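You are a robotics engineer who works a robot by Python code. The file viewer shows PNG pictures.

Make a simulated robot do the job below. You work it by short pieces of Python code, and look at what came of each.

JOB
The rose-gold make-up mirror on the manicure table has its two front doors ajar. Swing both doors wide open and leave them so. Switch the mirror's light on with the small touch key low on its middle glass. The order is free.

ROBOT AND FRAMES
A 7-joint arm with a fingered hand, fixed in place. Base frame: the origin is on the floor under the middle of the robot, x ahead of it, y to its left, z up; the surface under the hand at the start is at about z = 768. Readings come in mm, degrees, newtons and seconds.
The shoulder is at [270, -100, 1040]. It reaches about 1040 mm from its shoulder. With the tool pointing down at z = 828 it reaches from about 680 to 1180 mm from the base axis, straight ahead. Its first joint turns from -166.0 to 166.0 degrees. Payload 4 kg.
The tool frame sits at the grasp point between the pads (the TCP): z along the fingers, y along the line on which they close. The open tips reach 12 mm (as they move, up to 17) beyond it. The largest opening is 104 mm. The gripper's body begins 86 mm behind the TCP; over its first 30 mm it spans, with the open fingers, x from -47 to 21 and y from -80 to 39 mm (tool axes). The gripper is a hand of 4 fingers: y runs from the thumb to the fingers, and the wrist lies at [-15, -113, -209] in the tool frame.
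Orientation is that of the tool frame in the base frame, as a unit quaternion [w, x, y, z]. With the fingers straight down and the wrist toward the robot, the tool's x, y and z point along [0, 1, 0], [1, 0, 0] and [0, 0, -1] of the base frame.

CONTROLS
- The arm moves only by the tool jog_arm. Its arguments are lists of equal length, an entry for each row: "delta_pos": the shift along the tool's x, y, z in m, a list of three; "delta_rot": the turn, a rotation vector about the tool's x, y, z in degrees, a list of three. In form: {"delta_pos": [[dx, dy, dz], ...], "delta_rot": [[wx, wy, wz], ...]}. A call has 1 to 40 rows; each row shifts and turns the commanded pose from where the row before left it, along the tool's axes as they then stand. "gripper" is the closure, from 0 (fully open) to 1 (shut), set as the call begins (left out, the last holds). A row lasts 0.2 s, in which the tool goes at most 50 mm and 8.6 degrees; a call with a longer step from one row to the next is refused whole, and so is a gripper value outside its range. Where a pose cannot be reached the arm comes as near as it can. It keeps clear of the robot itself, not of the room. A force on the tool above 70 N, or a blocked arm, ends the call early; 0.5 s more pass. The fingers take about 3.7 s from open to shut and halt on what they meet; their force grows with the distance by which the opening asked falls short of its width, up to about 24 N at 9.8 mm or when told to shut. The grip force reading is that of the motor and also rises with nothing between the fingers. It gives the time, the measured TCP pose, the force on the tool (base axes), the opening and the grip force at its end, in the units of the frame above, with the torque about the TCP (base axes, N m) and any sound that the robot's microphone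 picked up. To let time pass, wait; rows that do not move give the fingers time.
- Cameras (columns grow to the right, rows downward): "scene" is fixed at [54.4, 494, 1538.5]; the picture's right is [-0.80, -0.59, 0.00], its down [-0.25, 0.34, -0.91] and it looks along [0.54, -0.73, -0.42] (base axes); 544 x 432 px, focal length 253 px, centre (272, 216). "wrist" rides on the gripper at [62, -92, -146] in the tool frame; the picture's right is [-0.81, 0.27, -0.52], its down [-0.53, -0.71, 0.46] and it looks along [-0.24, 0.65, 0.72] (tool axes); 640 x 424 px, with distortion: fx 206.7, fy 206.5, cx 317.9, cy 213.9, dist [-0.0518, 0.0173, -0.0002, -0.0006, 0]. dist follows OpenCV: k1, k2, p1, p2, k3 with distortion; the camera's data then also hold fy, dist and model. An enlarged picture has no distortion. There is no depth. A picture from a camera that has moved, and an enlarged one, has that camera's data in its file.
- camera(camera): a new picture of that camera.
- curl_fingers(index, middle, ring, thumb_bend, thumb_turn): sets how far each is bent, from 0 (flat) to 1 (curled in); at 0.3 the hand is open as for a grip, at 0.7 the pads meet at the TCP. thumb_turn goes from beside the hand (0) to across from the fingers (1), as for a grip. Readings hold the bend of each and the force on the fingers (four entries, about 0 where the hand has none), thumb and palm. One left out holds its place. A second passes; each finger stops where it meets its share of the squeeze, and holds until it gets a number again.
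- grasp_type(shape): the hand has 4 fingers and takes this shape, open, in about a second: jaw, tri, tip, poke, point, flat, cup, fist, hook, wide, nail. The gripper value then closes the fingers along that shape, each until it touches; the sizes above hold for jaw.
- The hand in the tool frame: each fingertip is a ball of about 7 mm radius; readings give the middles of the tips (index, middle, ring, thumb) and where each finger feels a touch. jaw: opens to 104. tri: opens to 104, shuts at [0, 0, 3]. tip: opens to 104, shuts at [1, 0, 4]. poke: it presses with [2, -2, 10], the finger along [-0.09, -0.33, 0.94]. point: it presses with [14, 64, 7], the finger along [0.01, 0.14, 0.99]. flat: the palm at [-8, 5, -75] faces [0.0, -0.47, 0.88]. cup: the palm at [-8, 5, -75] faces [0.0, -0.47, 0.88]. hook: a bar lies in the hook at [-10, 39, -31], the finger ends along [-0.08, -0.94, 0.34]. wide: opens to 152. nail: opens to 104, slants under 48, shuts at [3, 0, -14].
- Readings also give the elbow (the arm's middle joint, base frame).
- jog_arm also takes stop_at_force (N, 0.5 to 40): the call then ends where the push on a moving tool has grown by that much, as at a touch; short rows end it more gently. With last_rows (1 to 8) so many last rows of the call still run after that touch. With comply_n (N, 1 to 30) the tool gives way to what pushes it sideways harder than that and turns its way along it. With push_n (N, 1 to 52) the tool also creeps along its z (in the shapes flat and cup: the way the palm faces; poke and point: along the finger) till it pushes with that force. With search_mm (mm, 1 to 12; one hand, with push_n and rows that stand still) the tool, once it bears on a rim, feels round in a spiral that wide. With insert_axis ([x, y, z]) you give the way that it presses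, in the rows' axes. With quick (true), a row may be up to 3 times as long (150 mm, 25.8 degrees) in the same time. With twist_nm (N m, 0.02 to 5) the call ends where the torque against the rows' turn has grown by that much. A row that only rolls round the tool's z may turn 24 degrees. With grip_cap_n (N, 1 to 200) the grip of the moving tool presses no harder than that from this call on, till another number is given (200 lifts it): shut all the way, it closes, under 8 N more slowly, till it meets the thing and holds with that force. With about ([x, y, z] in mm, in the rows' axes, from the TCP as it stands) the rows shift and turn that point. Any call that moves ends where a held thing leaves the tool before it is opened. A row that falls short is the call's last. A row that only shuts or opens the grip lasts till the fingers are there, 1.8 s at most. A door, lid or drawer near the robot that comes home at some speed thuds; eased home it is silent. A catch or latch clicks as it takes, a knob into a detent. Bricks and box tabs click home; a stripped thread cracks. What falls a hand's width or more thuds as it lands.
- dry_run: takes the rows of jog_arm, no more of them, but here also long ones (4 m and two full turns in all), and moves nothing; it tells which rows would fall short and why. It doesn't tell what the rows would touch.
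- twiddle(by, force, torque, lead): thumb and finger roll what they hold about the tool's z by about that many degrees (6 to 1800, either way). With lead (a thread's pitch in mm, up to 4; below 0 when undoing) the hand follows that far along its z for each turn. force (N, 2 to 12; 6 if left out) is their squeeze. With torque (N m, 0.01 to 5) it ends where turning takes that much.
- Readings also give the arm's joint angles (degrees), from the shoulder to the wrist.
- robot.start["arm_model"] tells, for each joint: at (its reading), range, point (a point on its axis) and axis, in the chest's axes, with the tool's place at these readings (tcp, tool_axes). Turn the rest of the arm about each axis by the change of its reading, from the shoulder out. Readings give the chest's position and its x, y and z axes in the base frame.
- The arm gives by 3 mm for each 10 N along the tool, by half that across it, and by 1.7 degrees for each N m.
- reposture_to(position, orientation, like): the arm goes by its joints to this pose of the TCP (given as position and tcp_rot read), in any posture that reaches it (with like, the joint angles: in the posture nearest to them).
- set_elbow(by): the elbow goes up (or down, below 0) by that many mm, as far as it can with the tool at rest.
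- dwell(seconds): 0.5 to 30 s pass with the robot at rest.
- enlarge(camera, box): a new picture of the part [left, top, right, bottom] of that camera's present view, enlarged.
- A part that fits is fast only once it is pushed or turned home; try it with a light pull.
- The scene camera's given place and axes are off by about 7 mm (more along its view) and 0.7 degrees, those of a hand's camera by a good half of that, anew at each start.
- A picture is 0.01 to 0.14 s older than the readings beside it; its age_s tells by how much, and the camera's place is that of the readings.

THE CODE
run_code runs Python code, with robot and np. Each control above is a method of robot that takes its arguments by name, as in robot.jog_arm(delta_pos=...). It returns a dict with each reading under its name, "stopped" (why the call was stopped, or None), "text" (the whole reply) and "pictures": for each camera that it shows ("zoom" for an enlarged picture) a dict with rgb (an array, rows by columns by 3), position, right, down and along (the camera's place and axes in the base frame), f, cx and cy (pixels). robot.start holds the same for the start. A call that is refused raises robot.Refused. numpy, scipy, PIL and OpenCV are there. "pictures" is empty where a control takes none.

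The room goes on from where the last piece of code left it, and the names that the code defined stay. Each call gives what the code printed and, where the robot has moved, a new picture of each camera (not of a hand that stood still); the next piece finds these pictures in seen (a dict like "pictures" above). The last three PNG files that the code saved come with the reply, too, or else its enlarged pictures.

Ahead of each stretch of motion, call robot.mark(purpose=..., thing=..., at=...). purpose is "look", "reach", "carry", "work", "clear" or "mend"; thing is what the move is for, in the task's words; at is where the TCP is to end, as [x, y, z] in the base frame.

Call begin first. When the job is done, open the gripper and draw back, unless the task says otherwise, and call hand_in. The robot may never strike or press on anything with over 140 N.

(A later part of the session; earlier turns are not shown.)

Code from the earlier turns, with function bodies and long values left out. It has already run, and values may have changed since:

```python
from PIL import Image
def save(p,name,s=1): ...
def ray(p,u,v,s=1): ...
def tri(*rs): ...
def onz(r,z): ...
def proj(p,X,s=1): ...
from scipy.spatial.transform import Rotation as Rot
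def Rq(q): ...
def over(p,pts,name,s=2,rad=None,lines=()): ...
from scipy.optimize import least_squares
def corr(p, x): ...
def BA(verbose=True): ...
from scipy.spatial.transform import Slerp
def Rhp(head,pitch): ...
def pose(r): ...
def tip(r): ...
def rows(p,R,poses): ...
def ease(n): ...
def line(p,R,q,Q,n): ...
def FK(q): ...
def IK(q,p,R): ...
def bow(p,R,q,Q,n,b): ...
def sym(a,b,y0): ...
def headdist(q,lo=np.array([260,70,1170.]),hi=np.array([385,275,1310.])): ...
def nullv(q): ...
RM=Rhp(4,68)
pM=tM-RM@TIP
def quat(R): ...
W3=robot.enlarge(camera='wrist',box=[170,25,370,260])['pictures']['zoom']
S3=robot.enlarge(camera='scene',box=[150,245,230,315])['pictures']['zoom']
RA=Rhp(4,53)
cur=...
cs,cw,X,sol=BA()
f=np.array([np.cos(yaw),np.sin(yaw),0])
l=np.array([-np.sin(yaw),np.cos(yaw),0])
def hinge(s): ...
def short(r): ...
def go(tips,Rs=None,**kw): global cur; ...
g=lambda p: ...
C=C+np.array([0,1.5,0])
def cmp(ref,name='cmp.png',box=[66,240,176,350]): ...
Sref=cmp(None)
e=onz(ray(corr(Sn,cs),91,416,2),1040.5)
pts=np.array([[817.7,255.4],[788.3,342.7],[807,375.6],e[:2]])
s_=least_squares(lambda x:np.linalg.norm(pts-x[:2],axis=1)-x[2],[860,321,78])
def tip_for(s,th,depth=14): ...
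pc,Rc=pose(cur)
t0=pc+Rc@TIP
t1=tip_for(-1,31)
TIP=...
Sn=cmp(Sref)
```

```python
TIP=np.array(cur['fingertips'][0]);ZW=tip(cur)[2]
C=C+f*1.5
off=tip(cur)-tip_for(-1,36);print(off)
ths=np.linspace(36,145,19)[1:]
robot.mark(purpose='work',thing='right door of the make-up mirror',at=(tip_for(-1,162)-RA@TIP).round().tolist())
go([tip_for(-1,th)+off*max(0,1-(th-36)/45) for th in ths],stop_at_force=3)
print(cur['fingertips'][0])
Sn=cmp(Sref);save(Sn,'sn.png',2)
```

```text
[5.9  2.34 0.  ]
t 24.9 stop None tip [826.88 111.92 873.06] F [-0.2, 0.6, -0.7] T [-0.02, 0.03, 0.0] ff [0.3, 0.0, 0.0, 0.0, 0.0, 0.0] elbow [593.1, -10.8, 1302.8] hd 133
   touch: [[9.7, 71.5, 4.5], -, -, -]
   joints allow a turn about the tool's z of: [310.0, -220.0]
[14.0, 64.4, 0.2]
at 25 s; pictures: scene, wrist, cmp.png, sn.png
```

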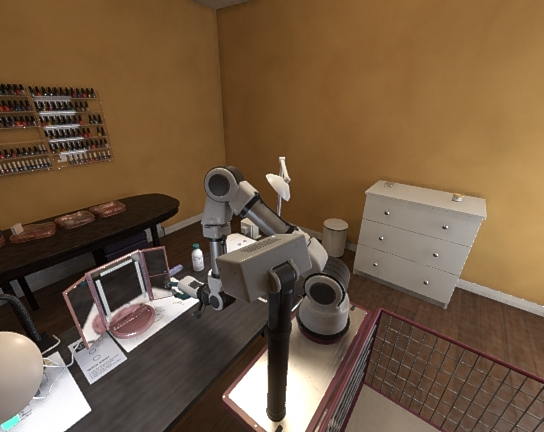

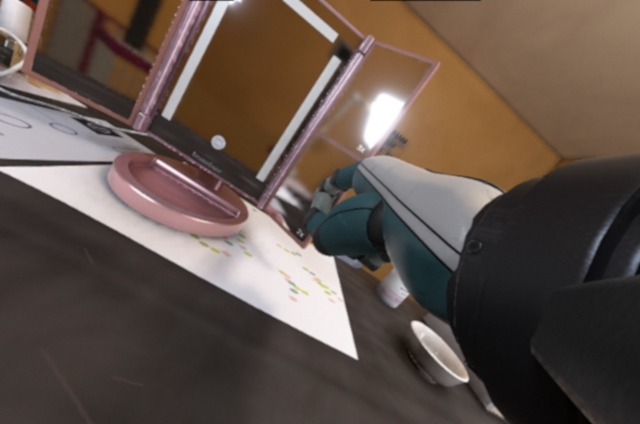

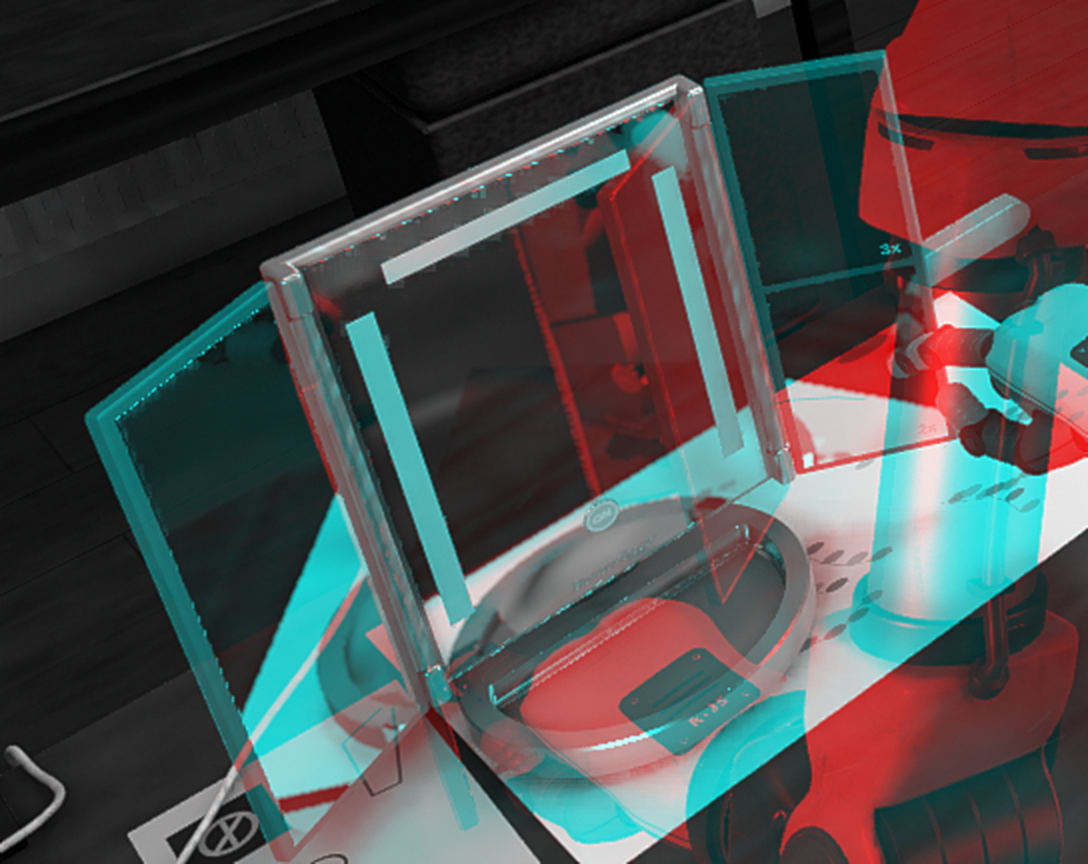

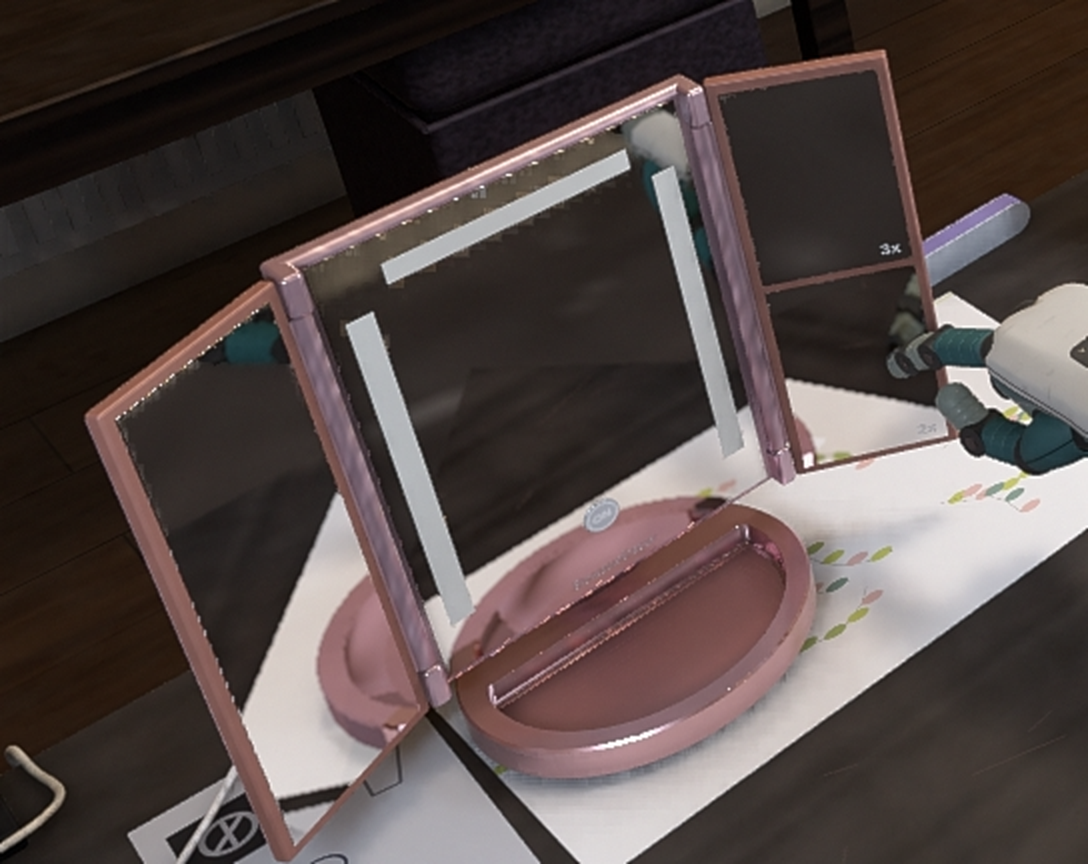

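```python
e=onz(ray(corr(Sn,cs),884,52,2),1040.5);print(e)
TIP=np.array(cur['fingertips'][0]);ZW=tip(cur)[2]
go([tip_for(-1,th) for th in np.linspace(150,165,4)],stop_at_force=2.0)
print(cur['fingertips'][0])
Sn=cmp(None,box=[62,236,182,354]);save(Sn,'sn.png',2);Soff=Sn
SK=robot.enlarge(camera='scene',box=[92,275,172,340])['pictures']['zoom']
u=proj(corr(robot.camera(camera='wrist')['pictures']['wrist'],cw),X['key'])
WK=robot.enlarge(camera='wrist',box=[int(u[0]-80),int(u[1]-55),int(u[0]+80),int(u[1]+55)])['pictures']['zoom']
over(corr(SK,cs),[X['key']],'sk.png',2);over(corr(WK,cw),[X['key']],'wk.png',2)
print(proj(corr(SK,cs),X['key'],2),proj(corr(WK,cw),X['key'],2))
```

```text
[ 829.35   87.84 1040.5 ]
t 26.3 stop None tip [839.78  95.19 868.63] F [-1.6, 0.5, -1.1] T [-0.03, -0.01, 0.02] ff [0.4, 0.0, 0.0, 0.1, 0.0, 0.0] elbow [597.5, -26.1, 1306.9] hd 139
   touch: [[11.0, 68.9, 6.4], -, -, -]
   joints allow a turn about the tool's z of: [310.0, -220.0]
[14.2, 61.8, 1.1]
[500.17 403.39] [654.75 432.66]
at 26 s; pictures: scene, wrist, sn.png, sk.png, wk.png
```

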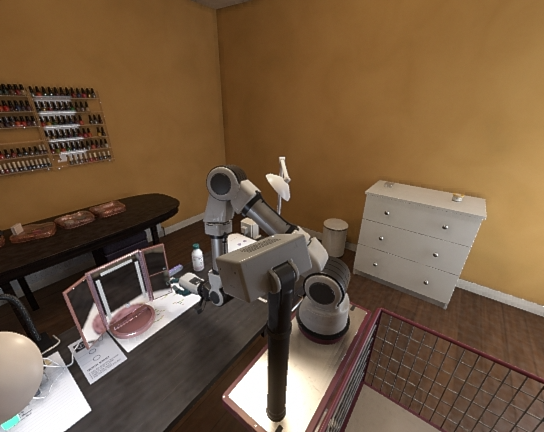

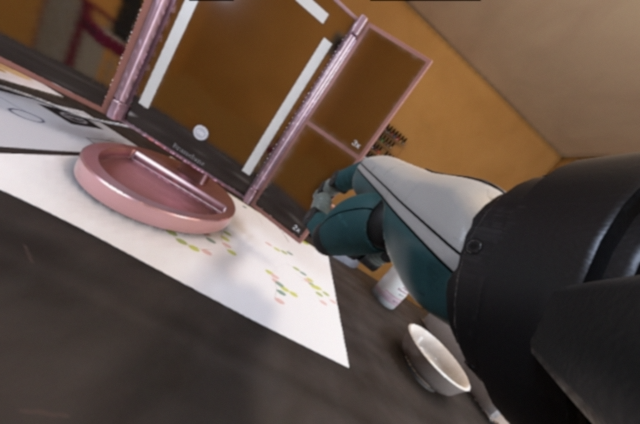

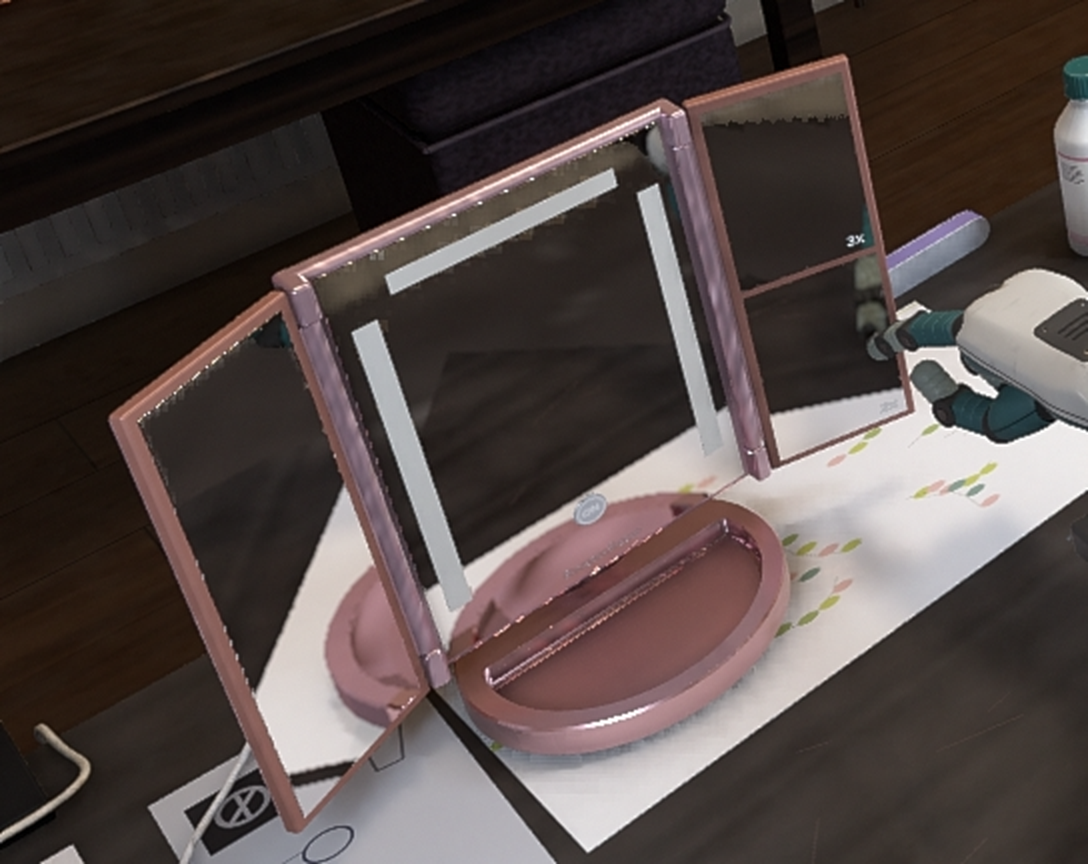

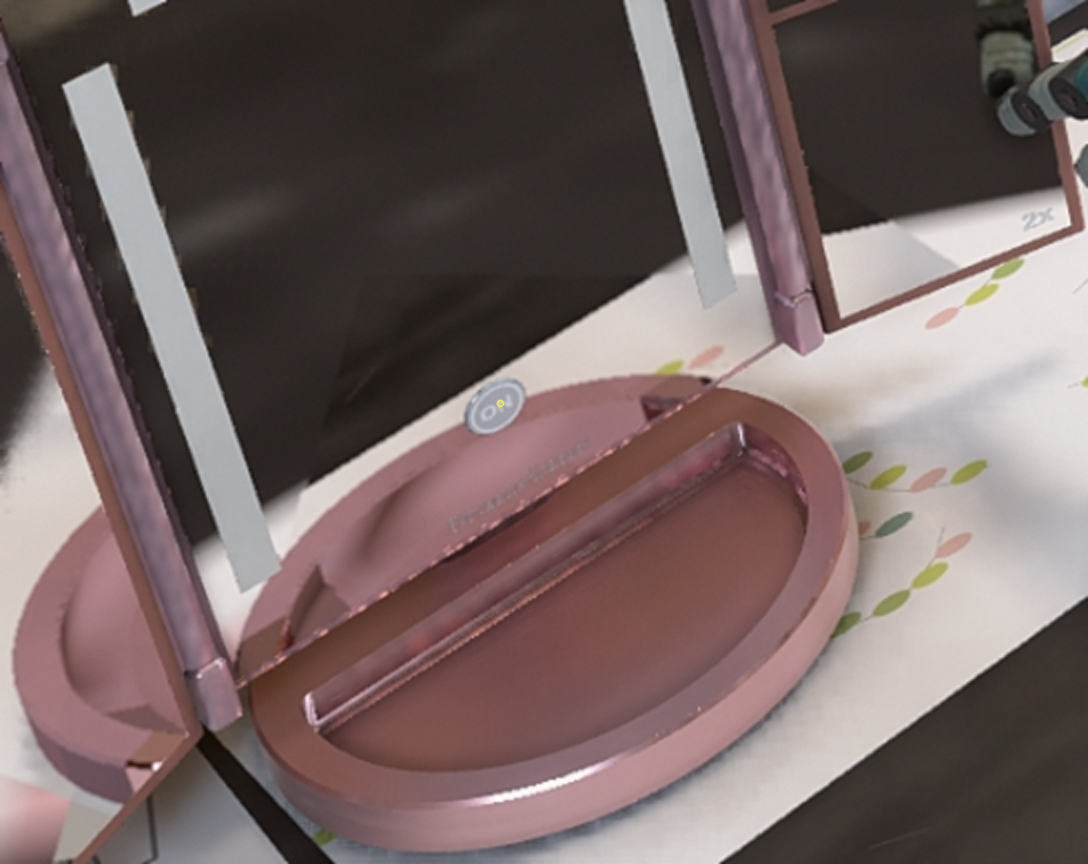

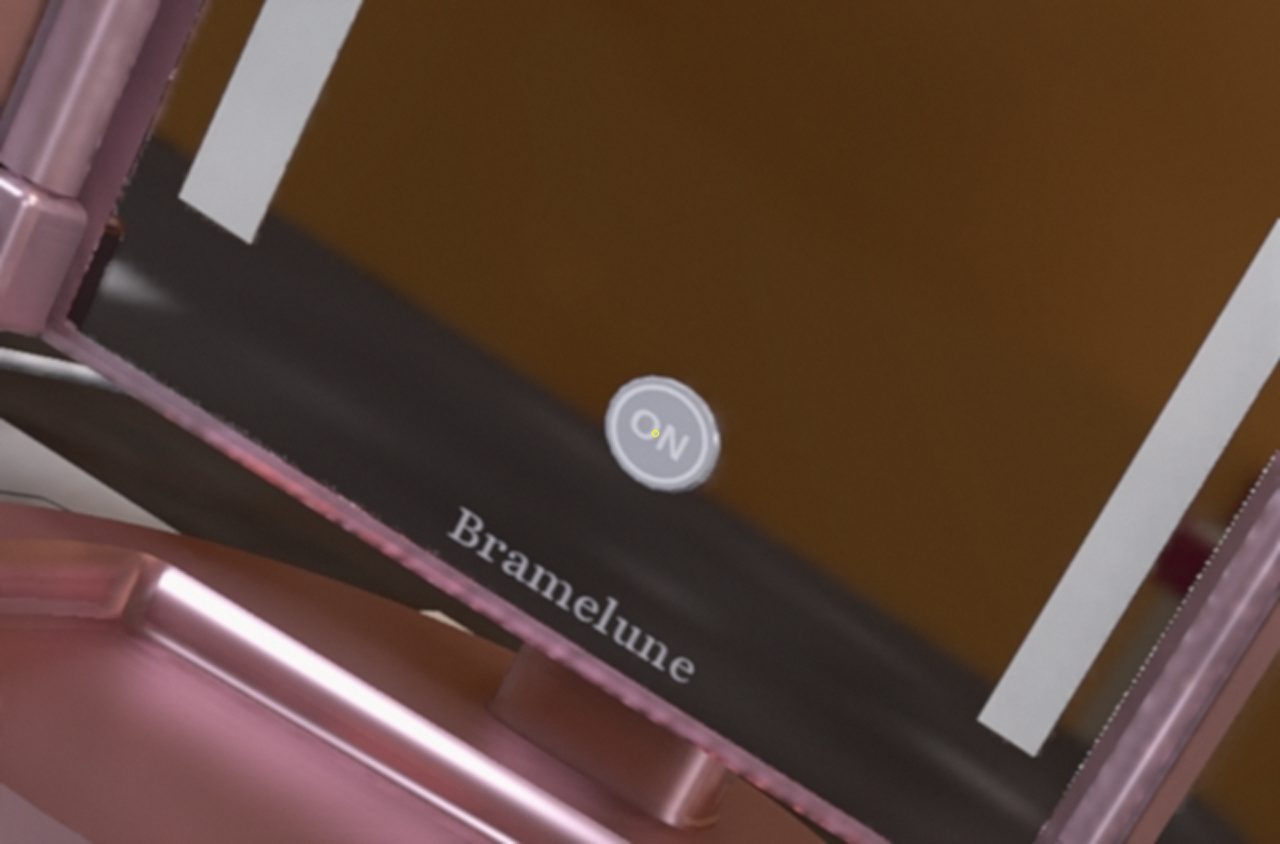

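```python
K,e=tri(ray(corr(SK,cs),495,407,2),ray(corr(WK,cw),661,434,2));print(K,e)
print('R free',onz(ray(corr(Sn,cs),845,57,2),1040.5))
th_,e=tri(ray(corr(S3,cs),428,497,2),ray(corr(W3,cw),850,765,2));th_t=RM.T@(th_-pM);print('thumb knuckle',th_t,e,RA@(th_t-TIP))
TIP=np.array(cur['fingertips'][0])
t0=tip(cur);t1=K-f*(9.3+10)+[0,0,-0.5]
assert (t1+RA@(th_t-TIP))[2]-14>793
robot.mark(purpose='reach',thing='touch key on the middle glass',at=(t1-RA@TIP).round().tolist())
go([t0+(t1-t0)*e_-f*12*4*e_*(1-e_) for e_ in ease(9)])
print(cur['fingertips'][0],t1)
SK2=robot.enlarge(camera='scene',box=[92,275,172,340])['pictures']['zoom']
WK2=robot.enlarge(camera='wrist',box=[265,160,375,235])['pictures']['zoom']
over(corr(SK2,cs),[K,tip(cur)],'sk.png',2,7);over(corr(WK2,cw),[K,tip(cur)],'wk.png',2,7)
```

```text
[870.89 239.76 850.77] [0.8658401929915384, 0.8658401929914897]
R free [ 850.71   79.16 1040.5 ]
thumb knuckle [ 12.28 -17.77 -49.7 ] [0.33926355505937994, 0.3392635550593563] [-95.31  -8.39  -9.6 ]
t 28.6 stop None tip [852.22 241.64 852.56] F [0.3, 0.4, 0.5] T [-0.02, -0.02, -0.03] ff [0.0, 0.1, 0.1, 0.0, 0.1, 0.1] elbow [592.1, 56.4, 1268.3] hd 104
   joints allow a turn about the tool's z of: [240.0, -110.0]
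[13.6, 62.6, 0.2] [851.61 238.88 850.27]
at 29 s; pictures: scene, wrist, sk.png, wk.png
```

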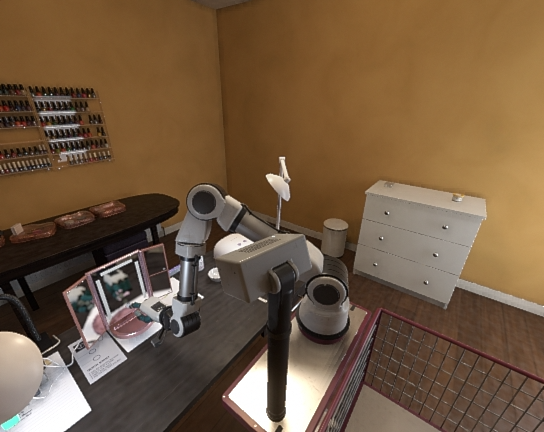

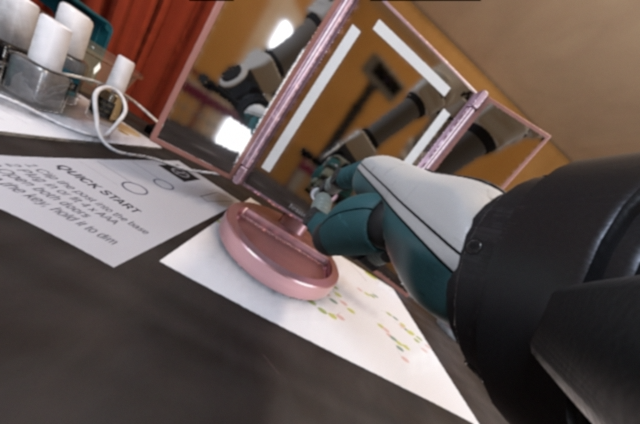

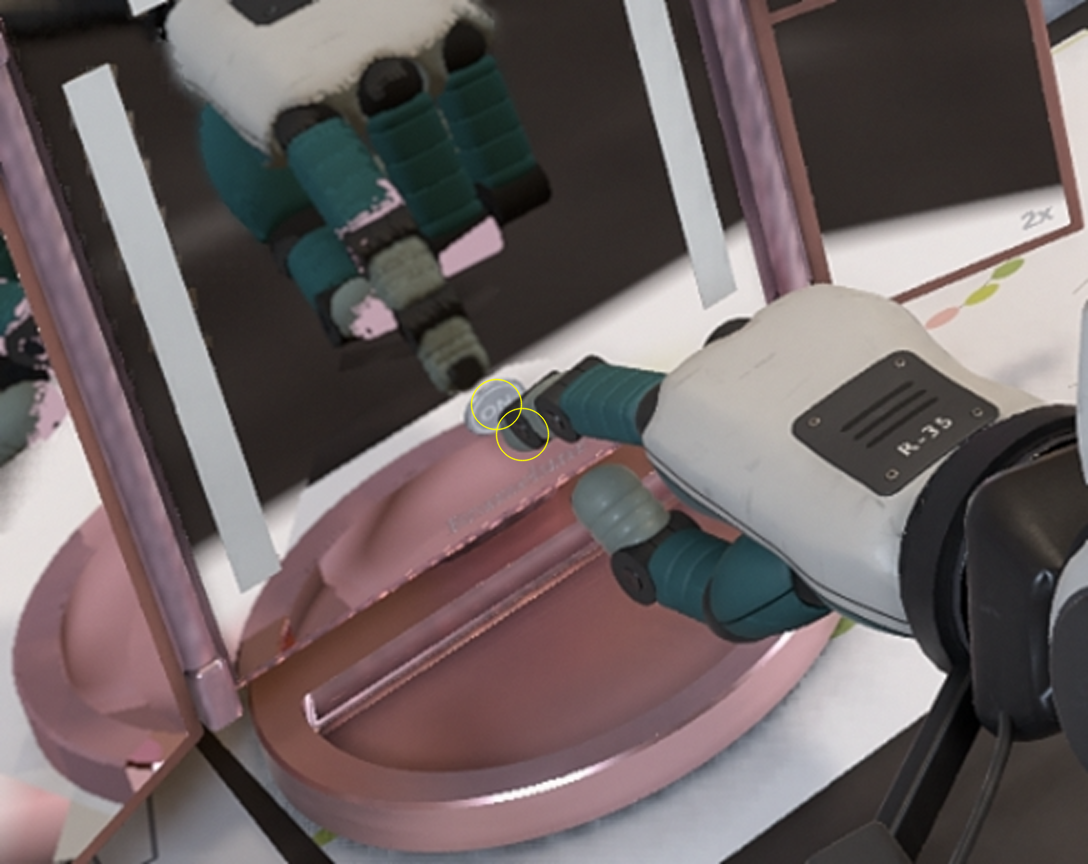

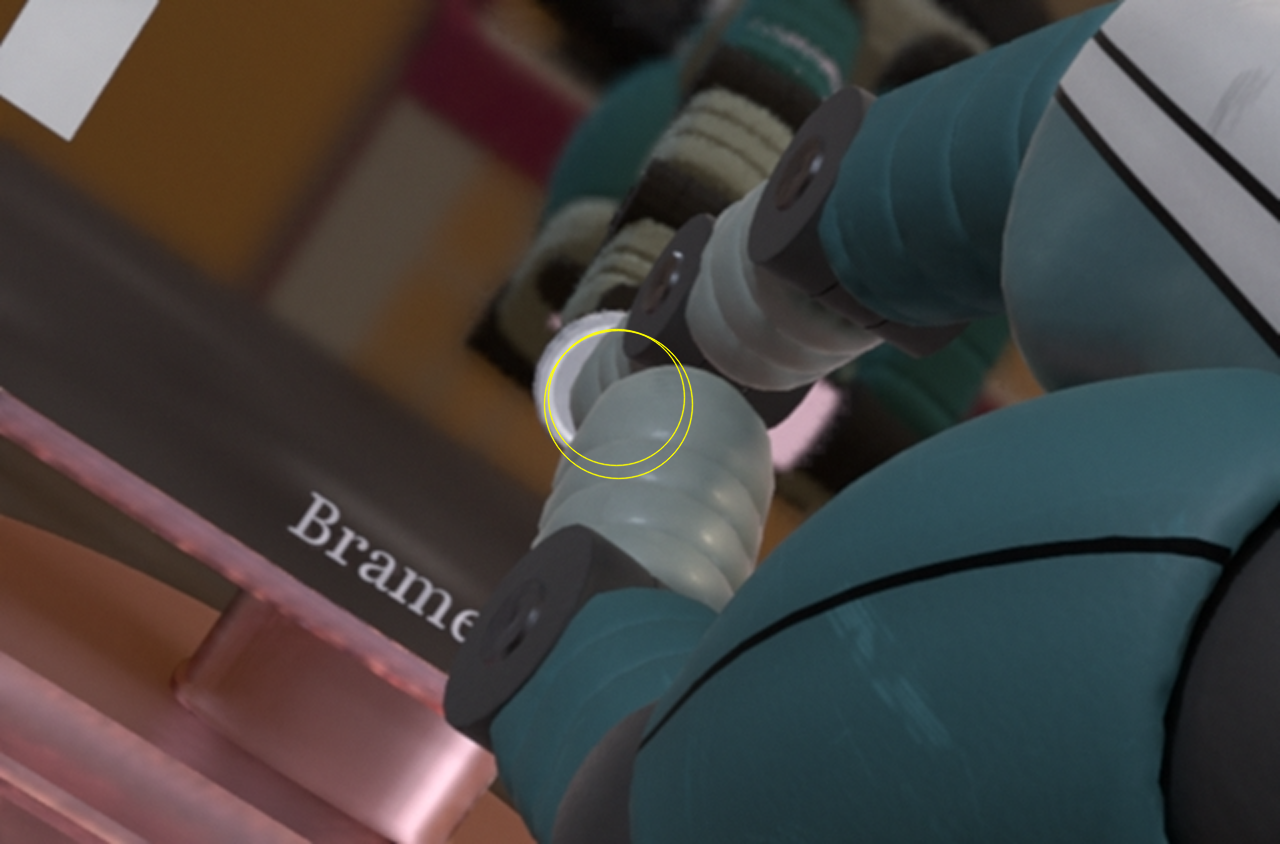

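```python
TIP=np.array(cur['fingertips'][0]);t0=tip(cur)
side=-l*1.2+np.array([0,0,-2.5])
robot.mark(purpose='work',thing='touch key on the middle glass',at=(t0+side+f*12-RA@TIP).round().tolist())
fw=[2.5,5,7.5,10,12,7,2,-3]
go([t0+side*min(1,(i+1)/2)+f*d for i,d in enumerate(fw)],stop_at_force=2.0,last_rows=3)
print(cur['fingertips'][0])
Sn=cmp(Soff,box=[62,236,182,354]);save(Sn,'sn.png',2)
for S in (Soff,Sn): print([S['rgb'][v//2-1:v//2+2,u//2-1:u//2+2].mean((0,1)) for u,v in [(500,232),(400,440),(675,300),(620,790)]])
```

```text
t 31.1 stop None tip [854.25 240.31 850.03] F [-0.4, -0.4, 0.7] T [0.0, 0.01, 0.02] ff [0.0, 0.0, 0.0, 0.1, 0.0, 0.1] elbow [595.0, 55.8, 1265.1] hd 104
   joints allow a turn about the tool's z of: [240.0, -110.0]
   a touch in row 6; it went on from row 7
   heard: click
[14.6, 63.2, -0.1]
[array([179.44, 180.22, 181.33]), array([180.11, 182.89, 186.11]), array([184.67, 186.  , 188.33]), array([217.67, 213.89, 214.  ])]
[array([247.  , 249.78, 247.11]), array([246.44, 249.67, 246.56]), array([247.11, 250.11, 247.22]), array([229.  , 227.89, 229.89])]
at 31 s; pictures: scene, wrist, cmp.png, sn.png
```

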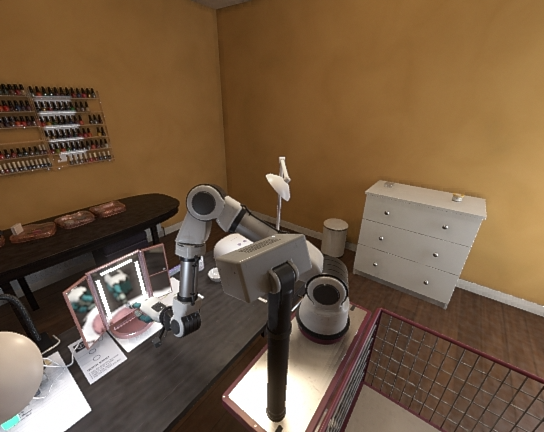

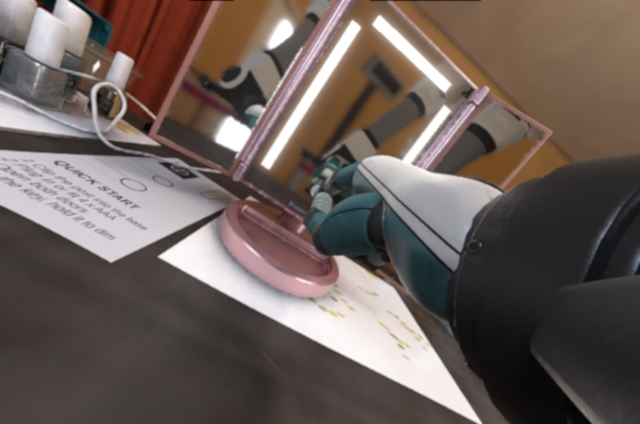

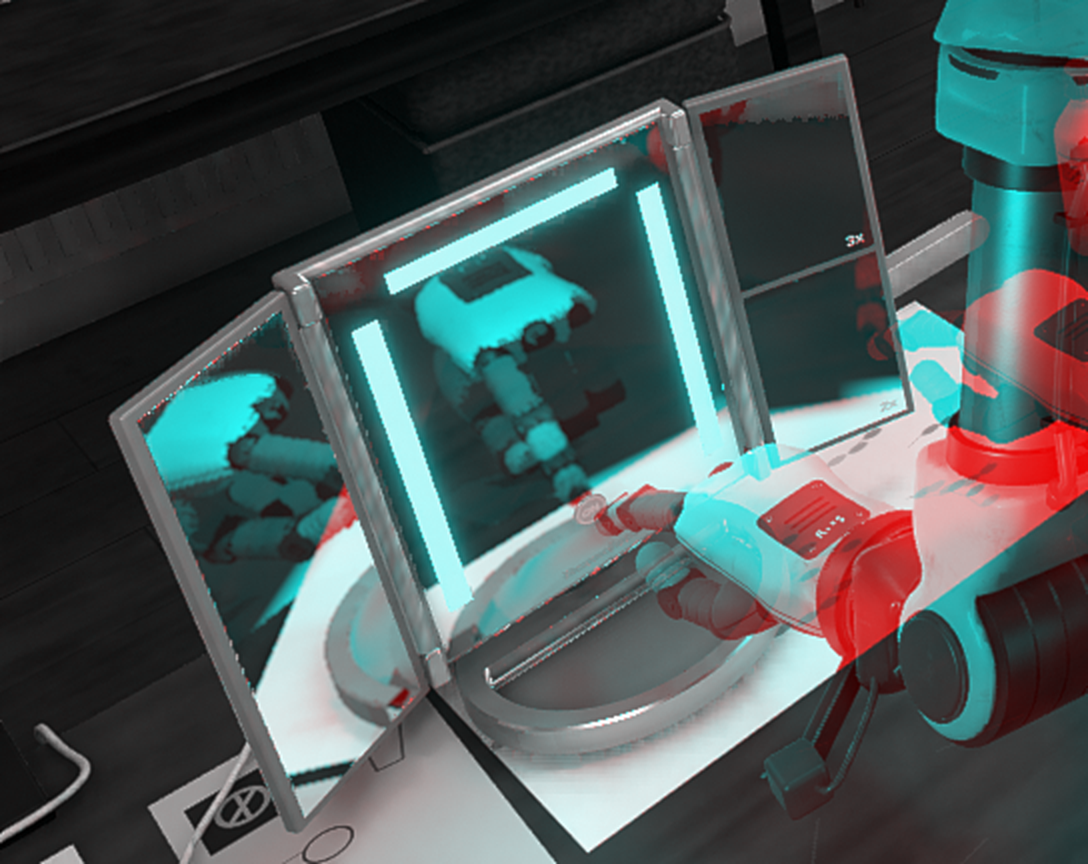

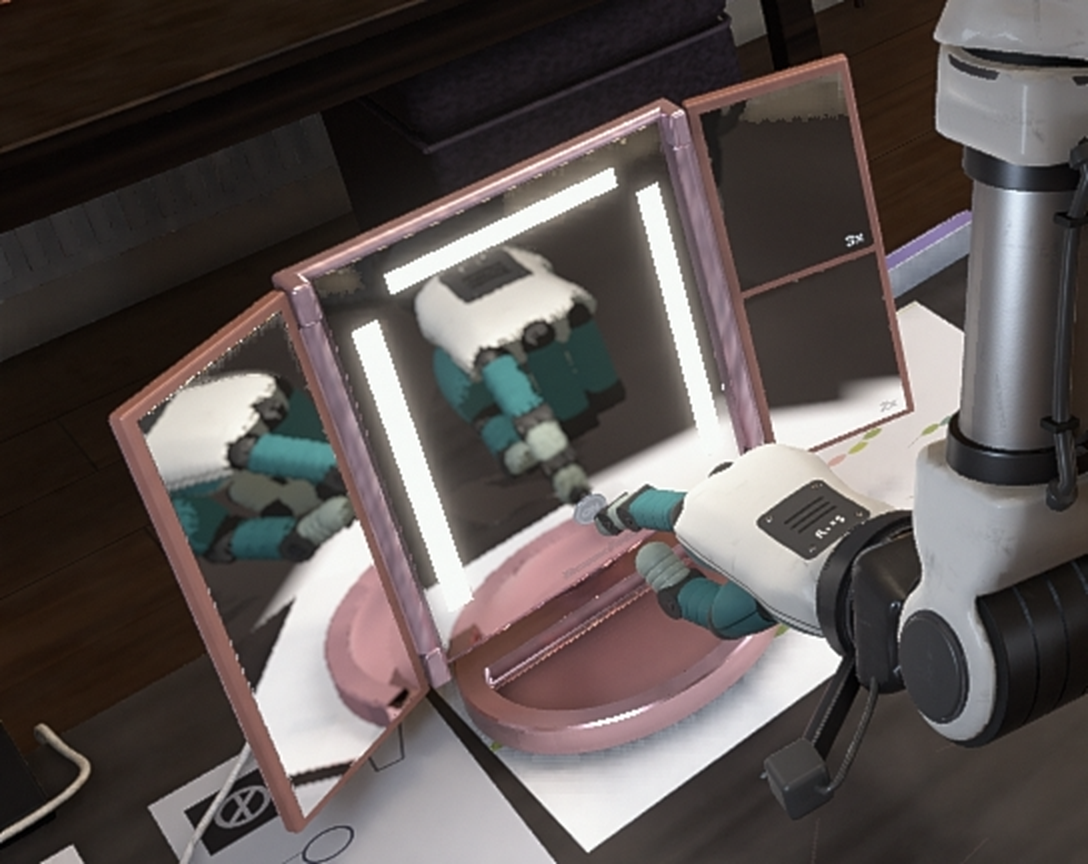

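```python
TIP=np.array(cur['fingertips'][0]);t0=tip(cur);pc,Rc=pose(cur)
RE=Rhp(4,60);t1=np.array([722,238,905.])
robot.mark(purpose='clear',thing='make-up mirror',at=(t1-RE@TIP).round().tolist())
sl=Slerp([0,1],Rot.from_matrix([Rc,RE]));E=ease(7)
go([t0+(t1-t0)*e_ for e_ in E],[sl(min(1,e_)).as_matrix() for e_ in E],gripper=0)
cur=robot.grasp_type(shape='jaw');short(cur);print(cur['finger_gap'])
Sn=cmp(None,box=[62,236,182,354]);save(Sn,'sn.png',2)
print([Sn['rgb'][v//2-1:v//2+2,u//2-1:u//2+2].mean((0,1)) for u,v in [(500,232),(400,440),(675,300)]])
Sc_=corr(Sn,cs)
for s,a,b in [(1,(278,295),(116,417)),(-1,(686,103),(844,57))]:
    d=onz(ray(Sc_,*b,2),1040.5)-onz(ray(Sc_,*a,2),1040.5);print('door angle',np.degrees(np.arctan2(-d@f,-s*d@l)))
```

```text
t 32.9 stop None tip [721.6  239.06 906.94] F [-0.2, 0.0, 0.6] T [-0.01, -0.01, 0.02] ff [0.1, 0.1, 0.0, 0.0, 0.1, 0.0] elbow [519.1, 55.5, 1348.4] hd 84
   joints allow a turn about the tool's z of: [280.0, -300.0]
t 33.8 stop None tip [717.03 229.29 899.34] F [0.3, 0.1, 0.0] T [-0.01, -0.03, -0.01] ff [0.1, 0.1, 0.0, 0.0, 0.0, 0.1] elbow [519.1, 55.5, 1348.4] hd 84
91.2
[array([246.89, 249.78, 246.67]), array([246.78, 250.  , 247.33]), array([246.89, 249.56, 246.78])]
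door angle 156.28286554361668
door angle 160.40128661345392
at 34 s; pictures: scene, wrist, sn.png
```

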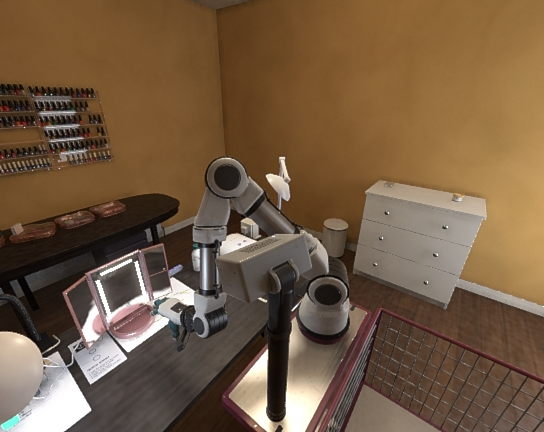

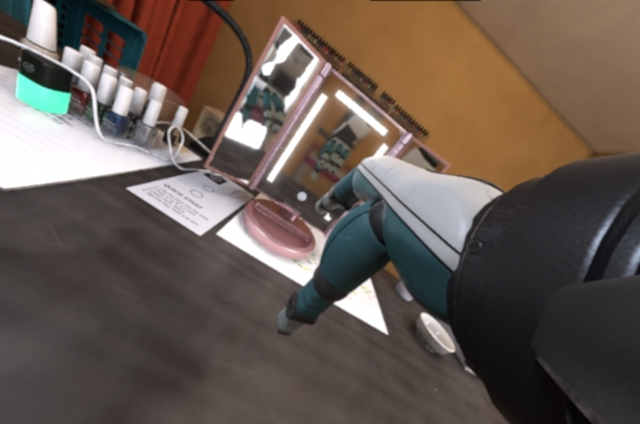

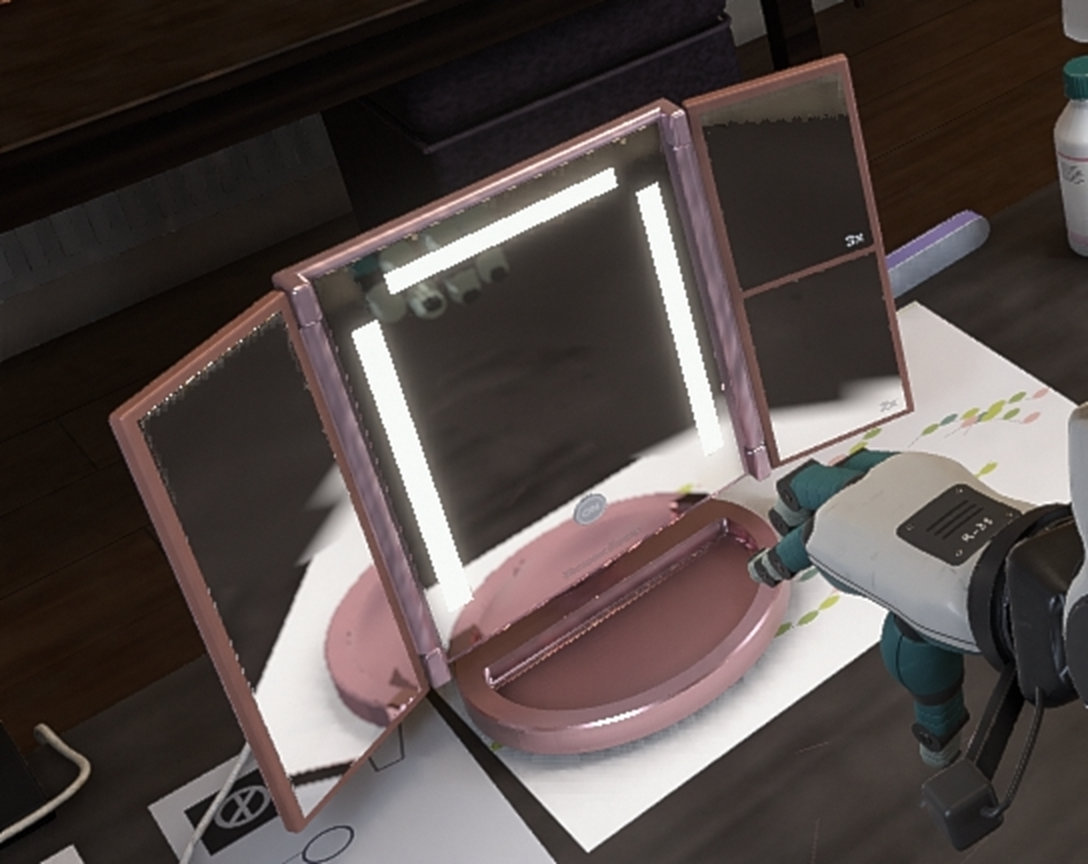

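Request:
hand_in()

```text
Handed in.
```

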